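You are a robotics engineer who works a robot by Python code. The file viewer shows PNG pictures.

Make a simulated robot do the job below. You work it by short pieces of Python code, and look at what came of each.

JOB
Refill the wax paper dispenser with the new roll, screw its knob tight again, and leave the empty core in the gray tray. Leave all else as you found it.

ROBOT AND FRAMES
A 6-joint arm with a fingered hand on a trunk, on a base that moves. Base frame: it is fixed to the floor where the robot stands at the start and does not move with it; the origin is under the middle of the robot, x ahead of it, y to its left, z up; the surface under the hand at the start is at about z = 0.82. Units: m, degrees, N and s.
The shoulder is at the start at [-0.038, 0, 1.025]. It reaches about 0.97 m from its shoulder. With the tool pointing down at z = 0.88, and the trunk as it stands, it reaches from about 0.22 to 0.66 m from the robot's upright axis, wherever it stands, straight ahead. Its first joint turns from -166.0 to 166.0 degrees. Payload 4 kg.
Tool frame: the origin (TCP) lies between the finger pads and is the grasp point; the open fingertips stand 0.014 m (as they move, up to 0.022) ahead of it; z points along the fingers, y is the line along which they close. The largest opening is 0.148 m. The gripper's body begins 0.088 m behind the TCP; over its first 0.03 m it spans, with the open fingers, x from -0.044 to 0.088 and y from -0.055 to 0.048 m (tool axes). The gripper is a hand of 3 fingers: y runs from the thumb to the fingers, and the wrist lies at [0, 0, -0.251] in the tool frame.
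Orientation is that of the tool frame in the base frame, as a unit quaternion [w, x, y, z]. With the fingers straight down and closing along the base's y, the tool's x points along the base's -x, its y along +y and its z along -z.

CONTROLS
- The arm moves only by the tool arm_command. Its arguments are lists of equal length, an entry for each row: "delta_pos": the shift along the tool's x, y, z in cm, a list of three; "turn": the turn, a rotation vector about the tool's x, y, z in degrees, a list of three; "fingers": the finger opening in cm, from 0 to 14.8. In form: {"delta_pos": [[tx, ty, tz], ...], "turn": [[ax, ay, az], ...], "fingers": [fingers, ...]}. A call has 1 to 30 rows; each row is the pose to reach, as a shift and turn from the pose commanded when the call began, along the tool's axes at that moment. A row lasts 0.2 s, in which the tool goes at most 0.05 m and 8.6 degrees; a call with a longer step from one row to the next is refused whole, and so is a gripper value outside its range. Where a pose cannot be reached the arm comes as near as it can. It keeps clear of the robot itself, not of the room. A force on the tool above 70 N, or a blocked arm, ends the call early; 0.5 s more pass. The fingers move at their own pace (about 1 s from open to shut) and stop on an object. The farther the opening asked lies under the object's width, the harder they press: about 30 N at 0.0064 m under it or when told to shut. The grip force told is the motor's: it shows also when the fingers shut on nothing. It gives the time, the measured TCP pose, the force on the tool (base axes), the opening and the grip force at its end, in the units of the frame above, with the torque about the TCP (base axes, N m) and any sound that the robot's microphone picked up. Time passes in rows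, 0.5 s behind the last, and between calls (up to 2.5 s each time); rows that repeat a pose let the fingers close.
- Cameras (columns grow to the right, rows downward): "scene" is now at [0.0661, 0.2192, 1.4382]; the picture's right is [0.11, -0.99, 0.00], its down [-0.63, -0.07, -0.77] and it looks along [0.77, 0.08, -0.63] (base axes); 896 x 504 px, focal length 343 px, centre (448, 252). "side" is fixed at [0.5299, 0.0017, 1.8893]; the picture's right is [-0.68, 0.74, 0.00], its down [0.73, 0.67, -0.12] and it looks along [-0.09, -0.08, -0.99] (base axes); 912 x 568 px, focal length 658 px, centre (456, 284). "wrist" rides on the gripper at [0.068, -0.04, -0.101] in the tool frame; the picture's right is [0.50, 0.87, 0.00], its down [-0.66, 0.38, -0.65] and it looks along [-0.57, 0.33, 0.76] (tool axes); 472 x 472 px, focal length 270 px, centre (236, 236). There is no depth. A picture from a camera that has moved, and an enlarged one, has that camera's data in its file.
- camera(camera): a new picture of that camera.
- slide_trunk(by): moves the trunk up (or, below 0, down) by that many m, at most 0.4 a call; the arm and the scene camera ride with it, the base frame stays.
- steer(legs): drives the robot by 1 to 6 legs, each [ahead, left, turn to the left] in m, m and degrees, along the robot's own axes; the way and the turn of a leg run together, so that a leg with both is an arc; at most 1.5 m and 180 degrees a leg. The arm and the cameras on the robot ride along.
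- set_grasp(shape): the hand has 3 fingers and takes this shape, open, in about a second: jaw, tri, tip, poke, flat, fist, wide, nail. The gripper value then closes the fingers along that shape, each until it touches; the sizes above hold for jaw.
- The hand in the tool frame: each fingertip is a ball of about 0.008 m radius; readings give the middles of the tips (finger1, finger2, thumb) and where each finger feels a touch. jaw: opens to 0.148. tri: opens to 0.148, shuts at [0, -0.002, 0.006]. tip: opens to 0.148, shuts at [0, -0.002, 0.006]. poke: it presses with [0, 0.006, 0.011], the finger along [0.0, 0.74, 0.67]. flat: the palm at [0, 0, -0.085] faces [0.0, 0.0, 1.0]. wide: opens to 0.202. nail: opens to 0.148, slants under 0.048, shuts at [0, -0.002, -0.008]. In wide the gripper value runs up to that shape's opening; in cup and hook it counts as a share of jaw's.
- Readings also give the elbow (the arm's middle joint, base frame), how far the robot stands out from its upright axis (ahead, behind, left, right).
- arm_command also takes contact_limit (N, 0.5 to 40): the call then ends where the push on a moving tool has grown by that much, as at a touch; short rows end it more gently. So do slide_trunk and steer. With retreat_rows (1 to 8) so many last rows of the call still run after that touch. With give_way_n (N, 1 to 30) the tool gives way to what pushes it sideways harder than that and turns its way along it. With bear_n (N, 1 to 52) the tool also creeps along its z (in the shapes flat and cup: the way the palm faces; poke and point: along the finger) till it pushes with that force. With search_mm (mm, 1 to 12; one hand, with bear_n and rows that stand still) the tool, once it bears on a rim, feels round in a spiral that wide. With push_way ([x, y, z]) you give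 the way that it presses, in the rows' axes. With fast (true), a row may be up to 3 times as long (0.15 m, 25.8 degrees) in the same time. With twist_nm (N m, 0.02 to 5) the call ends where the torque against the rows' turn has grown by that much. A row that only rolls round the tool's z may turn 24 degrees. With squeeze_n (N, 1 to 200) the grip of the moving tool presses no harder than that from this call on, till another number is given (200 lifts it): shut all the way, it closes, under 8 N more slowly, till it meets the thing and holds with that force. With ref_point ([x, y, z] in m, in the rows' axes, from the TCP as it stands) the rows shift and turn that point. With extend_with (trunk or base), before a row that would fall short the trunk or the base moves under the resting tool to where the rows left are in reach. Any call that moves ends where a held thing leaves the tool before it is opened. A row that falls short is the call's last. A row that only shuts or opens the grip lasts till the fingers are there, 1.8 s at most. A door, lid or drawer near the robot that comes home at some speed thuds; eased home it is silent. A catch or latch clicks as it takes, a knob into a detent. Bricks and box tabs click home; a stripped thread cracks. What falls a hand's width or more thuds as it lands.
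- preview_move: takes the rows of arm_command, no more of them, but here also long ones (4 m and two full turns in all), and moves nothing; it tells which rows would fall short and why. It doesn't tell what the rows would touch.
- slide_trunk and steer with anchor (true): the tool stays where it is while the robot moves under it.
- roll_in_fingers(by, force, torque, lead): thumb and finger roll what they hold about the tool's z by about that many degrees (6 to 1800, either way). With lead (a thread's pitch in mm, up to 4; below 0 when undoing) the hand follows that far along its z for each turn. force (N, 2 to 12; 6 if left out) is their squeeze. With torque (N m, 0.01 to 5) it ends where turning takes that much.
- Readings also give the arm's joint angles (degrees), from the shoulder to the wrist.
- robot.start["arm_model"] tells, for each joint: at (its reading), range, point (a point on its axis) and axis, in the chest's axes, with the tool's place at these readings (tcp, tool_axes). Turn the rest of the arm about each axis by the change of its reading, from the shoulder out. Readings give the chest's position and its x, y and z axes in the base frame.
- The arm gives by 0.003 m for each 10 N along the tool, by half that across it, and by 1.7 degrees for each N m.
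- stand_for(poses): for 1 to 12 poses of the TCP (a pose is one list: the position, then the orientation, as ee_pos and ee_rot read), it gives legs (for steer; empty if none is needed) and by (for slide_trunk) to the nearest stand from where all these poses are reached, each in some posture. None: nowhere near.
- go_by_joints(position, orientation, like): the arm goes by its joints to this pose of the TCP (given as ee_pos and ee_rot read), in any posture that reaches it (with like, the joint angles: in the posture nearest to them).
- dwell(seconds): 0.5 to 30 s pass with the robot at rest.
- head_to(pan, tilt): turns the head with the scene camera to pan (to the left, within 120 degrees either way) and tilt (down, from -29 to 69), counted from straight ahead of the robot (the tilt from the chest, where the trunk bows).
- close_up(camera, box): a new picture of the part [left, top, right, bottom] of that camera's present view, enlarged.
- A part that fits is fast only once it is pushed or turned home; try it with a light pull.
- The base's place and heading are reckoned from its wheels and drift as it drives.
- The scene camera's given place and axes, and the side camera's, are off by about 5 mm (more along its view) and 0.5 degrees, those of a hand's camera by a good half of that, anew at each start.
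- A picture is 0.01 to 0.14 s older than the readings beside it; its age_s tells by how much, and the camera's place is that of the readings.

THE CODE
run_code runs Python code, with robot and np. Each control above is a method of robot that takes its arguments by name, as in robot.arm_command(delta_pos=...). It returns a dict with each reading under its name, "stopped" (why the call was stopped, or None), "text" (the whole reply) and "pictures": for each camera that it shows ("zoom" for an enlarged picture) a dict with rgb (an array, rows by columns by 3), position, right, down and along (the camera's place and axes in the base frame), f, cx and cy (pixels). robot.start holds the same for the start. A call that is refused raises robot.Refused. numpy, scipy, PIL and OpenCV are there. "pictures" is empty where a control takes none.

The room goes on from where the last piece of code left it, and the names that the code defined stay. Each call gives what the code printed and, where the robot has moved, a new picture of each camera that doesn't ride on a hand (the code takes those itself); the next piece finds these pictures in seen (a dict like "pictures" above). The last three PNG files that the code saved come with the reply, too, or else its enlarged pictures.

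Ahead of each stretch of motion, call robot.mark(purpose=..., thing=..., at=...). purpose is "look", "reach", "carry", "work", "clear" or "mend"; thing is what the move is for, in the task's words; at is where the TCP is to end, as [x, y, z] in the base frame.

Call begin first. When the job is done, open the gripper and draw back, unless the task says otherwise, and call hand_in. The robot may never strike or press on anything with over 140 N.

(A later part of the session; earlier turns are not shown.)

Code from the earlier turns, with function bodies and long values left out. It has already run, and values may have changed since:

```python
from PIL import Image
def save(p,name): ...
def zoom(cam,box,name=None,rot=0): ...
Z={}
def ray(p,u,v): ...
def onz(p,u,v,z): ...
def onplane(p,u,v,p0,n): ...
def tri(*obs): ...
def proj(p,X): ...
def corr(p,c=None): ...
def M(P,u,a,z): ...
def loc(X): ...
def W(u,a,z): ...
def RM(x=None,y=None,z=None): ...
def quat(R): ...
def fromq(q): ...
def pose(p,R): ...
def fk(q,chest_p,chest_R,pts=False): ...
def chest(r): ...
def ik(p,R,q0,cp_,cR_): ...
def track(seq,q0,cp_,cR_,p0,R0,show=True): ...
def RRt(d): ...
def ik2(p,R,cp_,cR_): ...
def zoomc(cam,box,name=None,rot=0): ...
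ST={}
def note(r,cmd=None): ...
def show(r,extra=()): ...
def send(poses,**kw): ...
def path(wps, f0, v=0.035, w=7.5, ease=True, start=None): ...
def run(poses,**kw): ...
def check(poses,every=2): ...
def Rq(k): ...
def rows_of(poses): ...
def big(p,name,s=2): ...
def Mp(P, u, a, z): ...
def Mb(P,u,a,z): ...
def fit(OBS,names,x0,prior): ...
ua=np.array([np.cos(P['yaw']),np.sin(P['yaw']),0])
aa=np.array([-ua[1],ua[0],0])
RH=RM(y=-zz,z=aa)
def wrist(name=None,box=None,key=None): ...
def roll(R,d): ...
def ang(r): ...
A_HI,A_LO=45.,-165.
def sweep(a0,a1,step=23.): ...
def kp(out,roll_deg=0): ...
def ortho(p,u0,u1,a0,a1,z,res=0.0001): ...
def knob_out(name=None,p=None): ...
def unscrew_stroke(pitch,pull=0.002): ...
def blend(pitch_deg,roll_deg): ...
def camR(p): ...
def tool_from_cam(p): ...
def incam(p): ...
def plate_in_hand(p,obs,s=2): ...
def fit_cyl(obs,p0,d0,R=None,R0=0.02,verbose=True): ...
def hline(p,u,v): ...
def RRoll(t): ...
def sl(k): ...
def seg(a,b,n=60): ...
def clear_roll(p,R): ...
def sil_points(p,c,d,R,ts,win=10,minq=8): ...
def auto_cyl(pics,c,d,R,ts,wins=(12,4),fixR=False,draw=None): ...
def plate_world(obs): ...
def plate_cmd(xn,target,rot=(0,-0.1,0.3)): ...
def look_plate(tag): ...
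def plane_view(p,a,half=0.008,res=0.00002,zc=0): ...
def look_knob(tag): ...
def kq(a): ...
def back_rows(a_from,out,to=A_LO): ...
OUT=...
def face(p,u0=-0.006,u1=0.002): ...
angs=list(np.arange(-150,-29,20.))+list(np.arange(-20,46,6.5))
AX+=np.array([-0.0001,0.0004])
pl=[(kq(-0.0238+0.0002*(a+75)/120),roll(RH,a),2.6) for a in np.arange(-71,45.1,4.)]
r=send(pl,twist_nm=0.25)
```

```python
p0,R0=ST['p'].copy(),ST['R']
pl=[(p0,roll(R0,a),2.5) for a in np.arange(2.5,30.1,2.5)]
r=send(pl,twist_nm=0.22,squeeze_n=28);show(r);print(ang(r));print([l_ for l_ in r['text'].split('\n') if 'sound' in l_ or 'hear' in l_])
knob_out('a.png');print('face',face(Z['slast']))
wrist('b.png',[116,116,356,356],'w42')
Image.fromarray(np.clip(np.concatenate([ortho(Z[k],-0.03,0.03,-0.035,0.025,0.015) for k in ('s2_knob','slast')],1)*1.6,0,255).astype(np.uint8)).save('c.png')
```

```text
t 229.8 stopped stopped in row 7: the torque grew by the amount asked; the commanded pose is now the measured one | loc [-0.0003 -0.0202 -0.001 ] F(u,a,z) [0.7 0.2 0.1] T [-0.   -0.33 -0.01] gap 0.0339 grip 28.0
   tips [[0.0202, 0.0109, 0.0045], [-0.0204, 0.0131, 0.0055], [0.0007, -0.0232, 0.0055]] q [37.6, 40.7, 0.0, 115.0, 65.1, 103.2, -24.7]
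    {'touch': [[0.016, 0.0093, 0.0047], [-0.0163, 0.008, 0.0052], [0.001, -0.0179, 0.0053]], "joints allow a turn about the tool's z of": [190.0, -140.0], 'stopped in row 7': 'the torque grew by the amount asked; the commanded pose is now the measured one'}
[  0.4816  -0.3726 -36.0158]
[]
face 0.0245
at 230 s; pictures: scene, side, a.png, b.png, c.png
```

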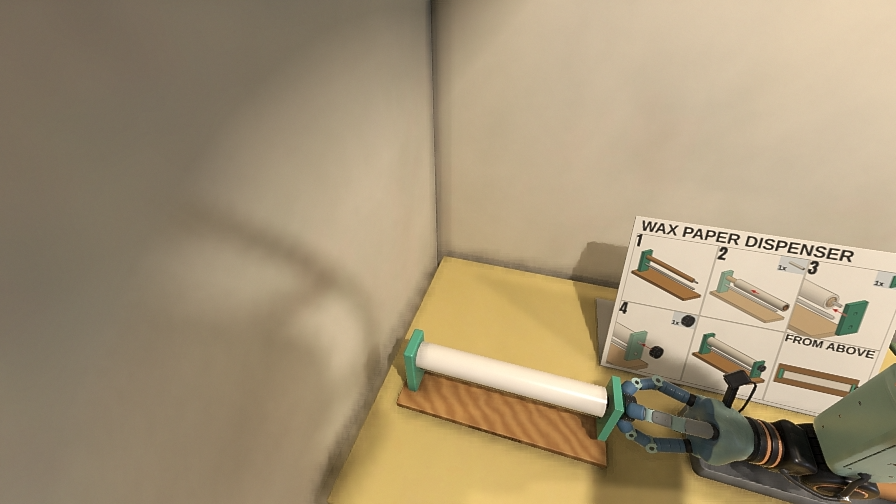

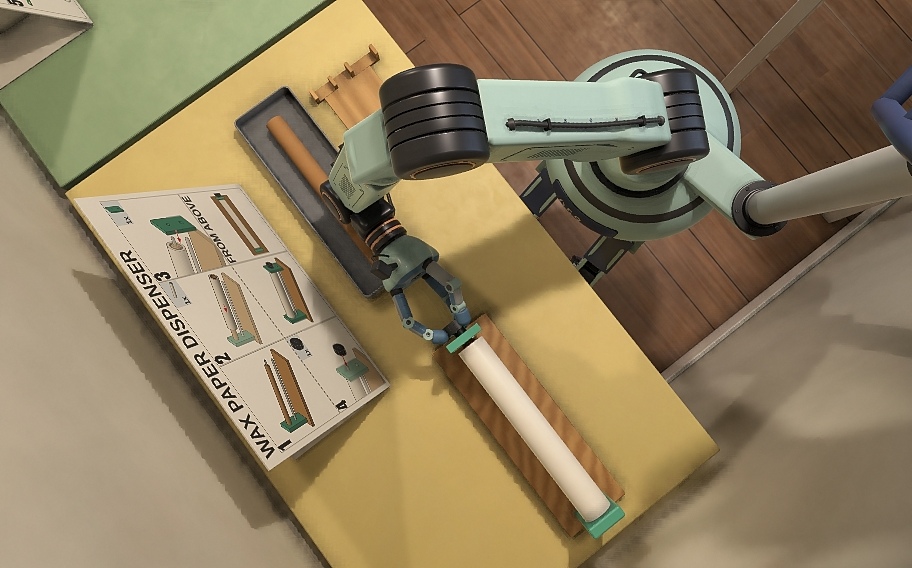

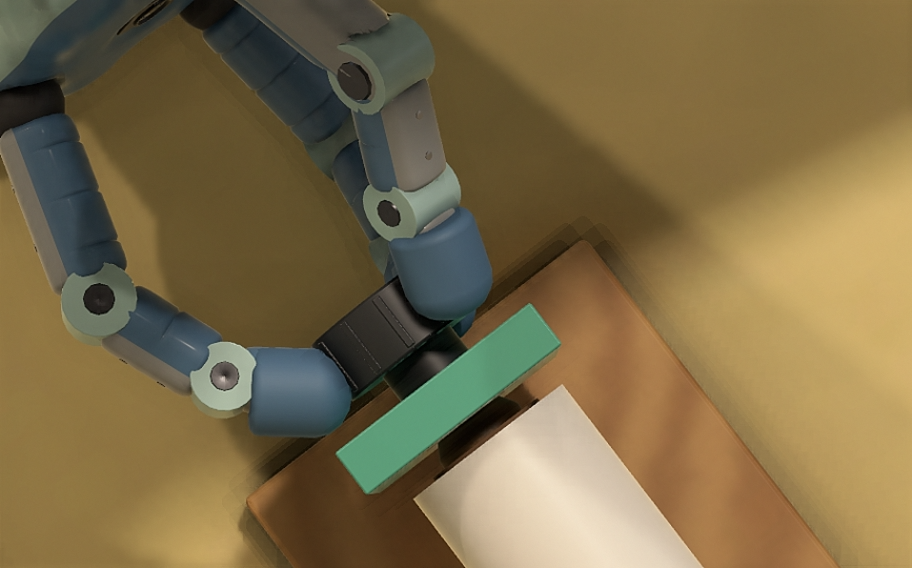

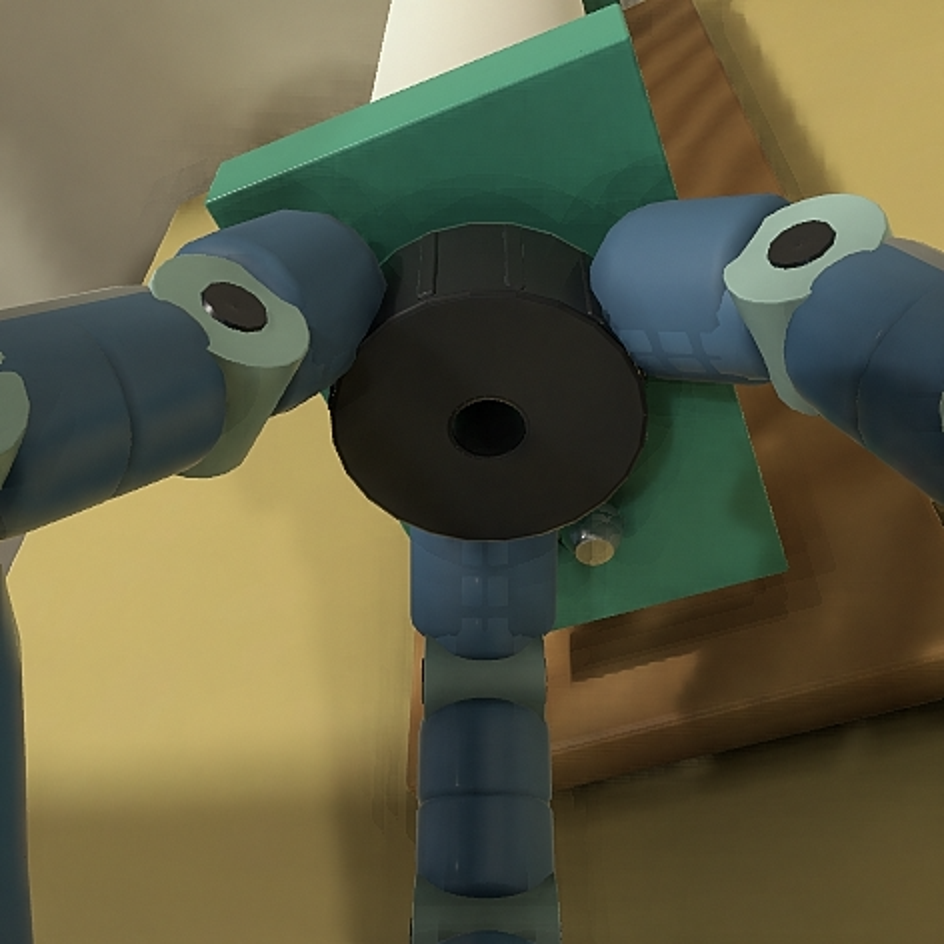

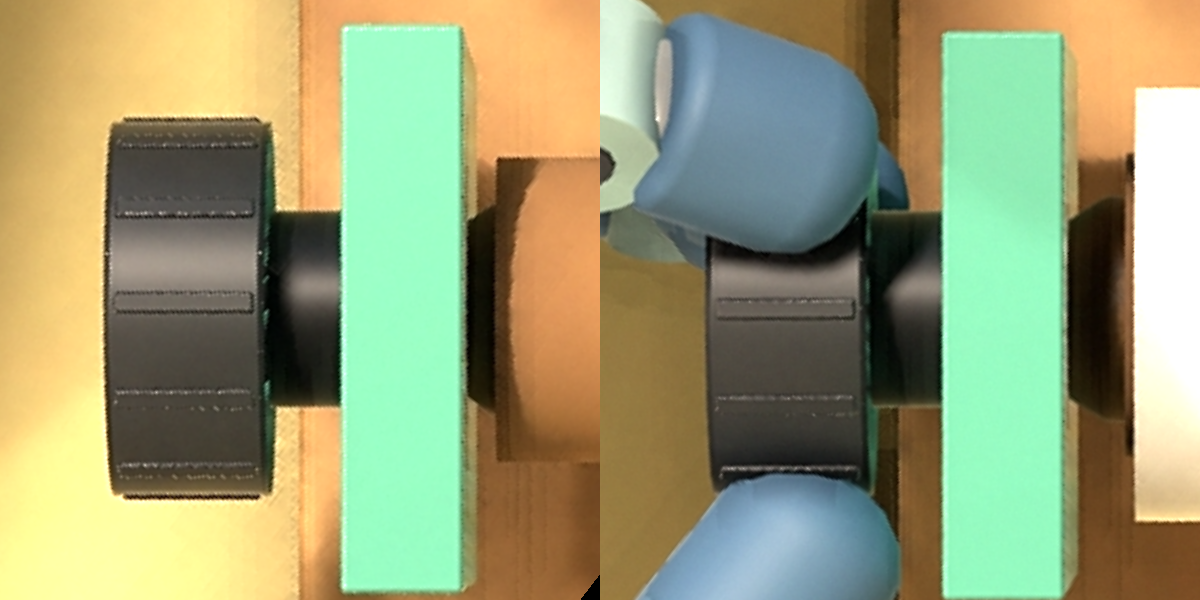

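```python
l=loc(ST['p']);R0=ST['R']
END=W(-0.03,-0.11,0.10)
robot.mark(purpose='clear',thing='knob',at=[float(v) for v in END])
pre=[(ST['p'].copy(),R0,5.4),(ST['p'].copy(),R0,5.4),(W(l[0],-0.03,l[2]),R0,5.6),(W(l[0],-0.048,l[2]+0.002),R0,6.0)]
pl=pre+path([(W(-0.008,-0.085,0.03),blend(10,-36),8),(END,blend(30,-36),10)],6.0,v=0.03,start=pre[-1][:2]);check(pl,3)
r=run(pl,squeeze_n=200);show(r)
zoomc('side',[400,290,650,550],'a.png');zoomc('scene',[385,315,660,480],'b.png');wrist('c.png')
```

```text
0 [-0.    -0.02  -0.001] wrist [ 0.002 -0.271 -0.002] [ 38.  41. 115.  65. 103. -25.] 0.0 5.4
3 [-0.    -0.048  0.001] wrist [ 0.002 -0.299 -0.   ] [ 41.  42. 112.  63. 105. -24.] 0.0 6.0
6 [-0.013 -0.096  0.049] wrist [-0.013 -0.337  0.118] [ 48.  27. 113.  55.  99. -14.] 0.0 8.6
9 [-0.03 -0.11  0.1 ] wrist [-0.03  -0.327  0.226] [ 50.  14. 113.  48.  96.  -6.] 0.0 10.0
t 232.9 stopped None | loc [-0.0289 -0.1108  0.1014] F(u,a,z) [ 0.4 -0.5 -0.1] T [ 0.02  0.02 -0.03] gap 0.0985 grip 0.1
   tips [[0.0501, 0.0296, 0.0063], [-0.0507, 0.0294, 0.0052], [-0.0002, -0.0578, 0.006]] q [49.7, 13.8, 0.0, 113.2, 48.0, 96.6, -5.2]
    {"joints allow a turn about the tool's z of": [170.0, -160.0]}
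at 233 s; pictures: scene, side, a.png, b.png, c.png
```

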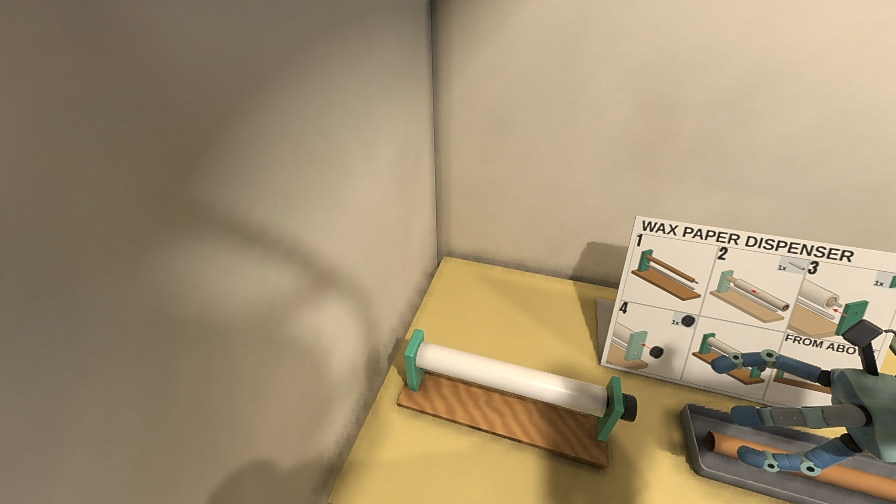

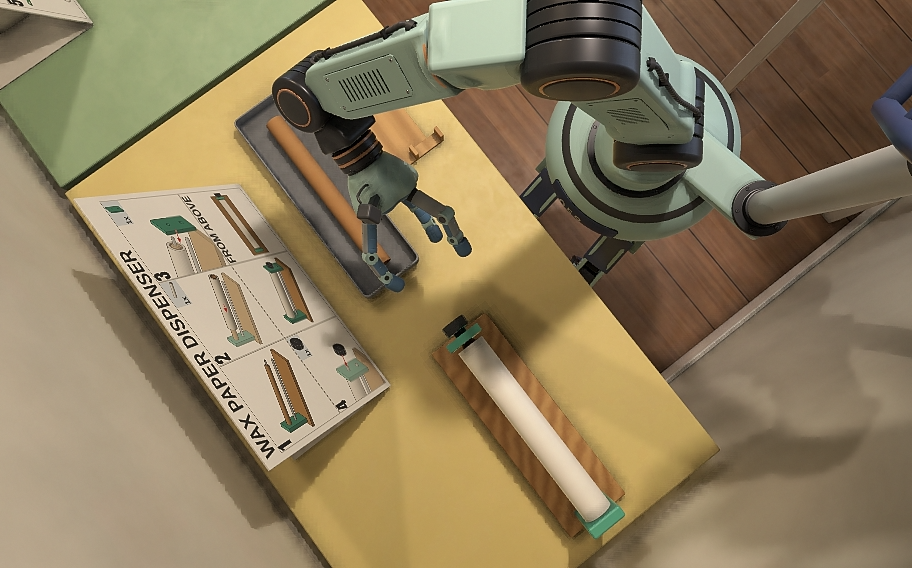

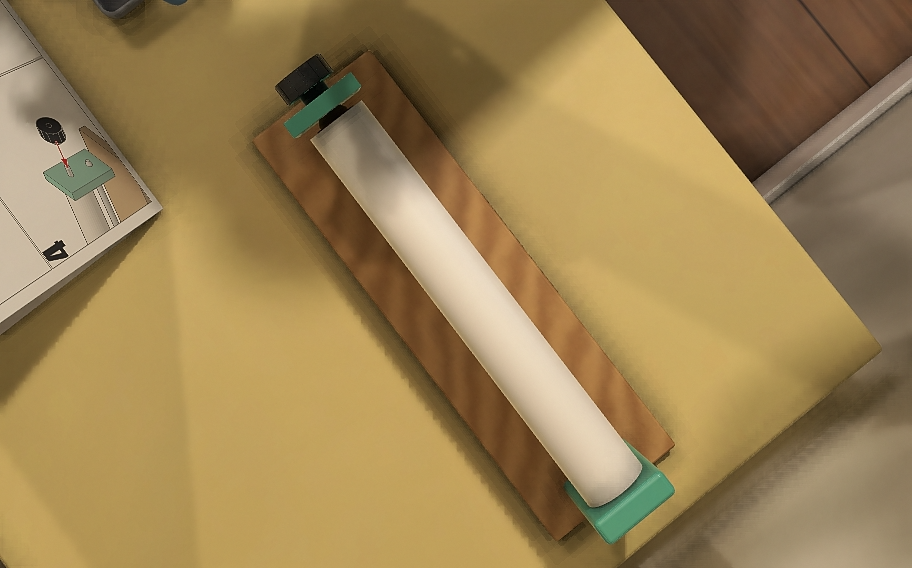

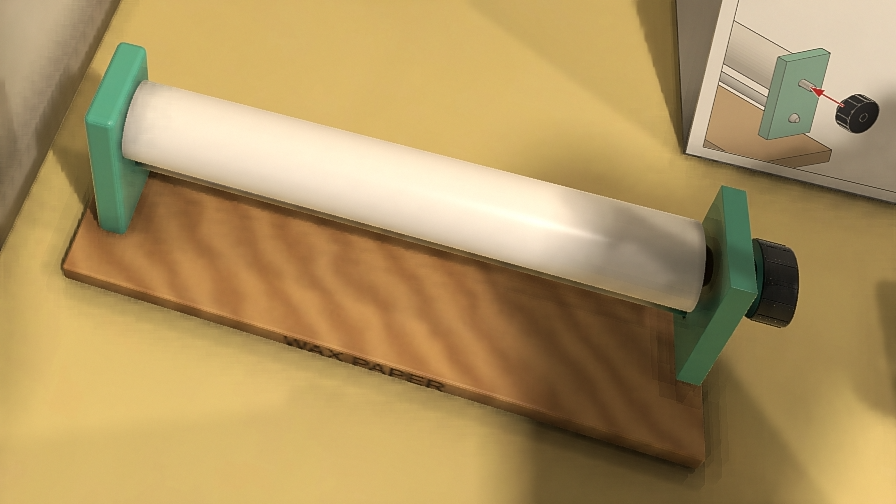

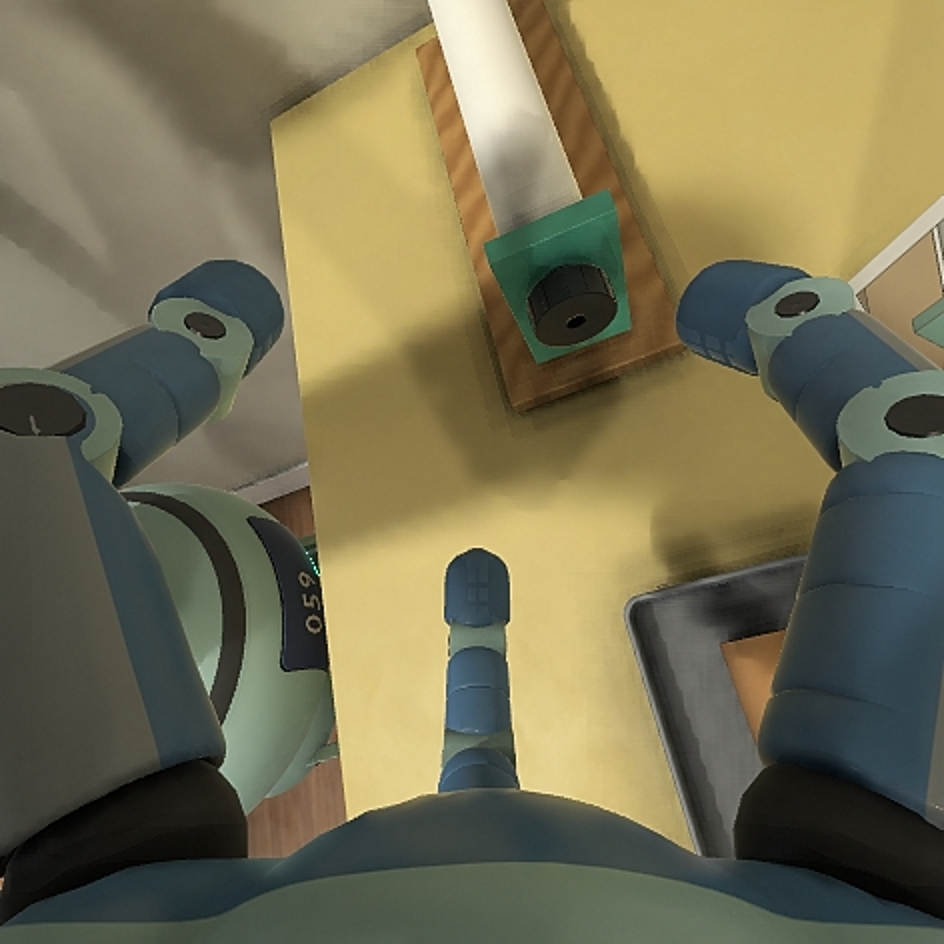

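Request:
hand_in()

```text
Handed in.
```

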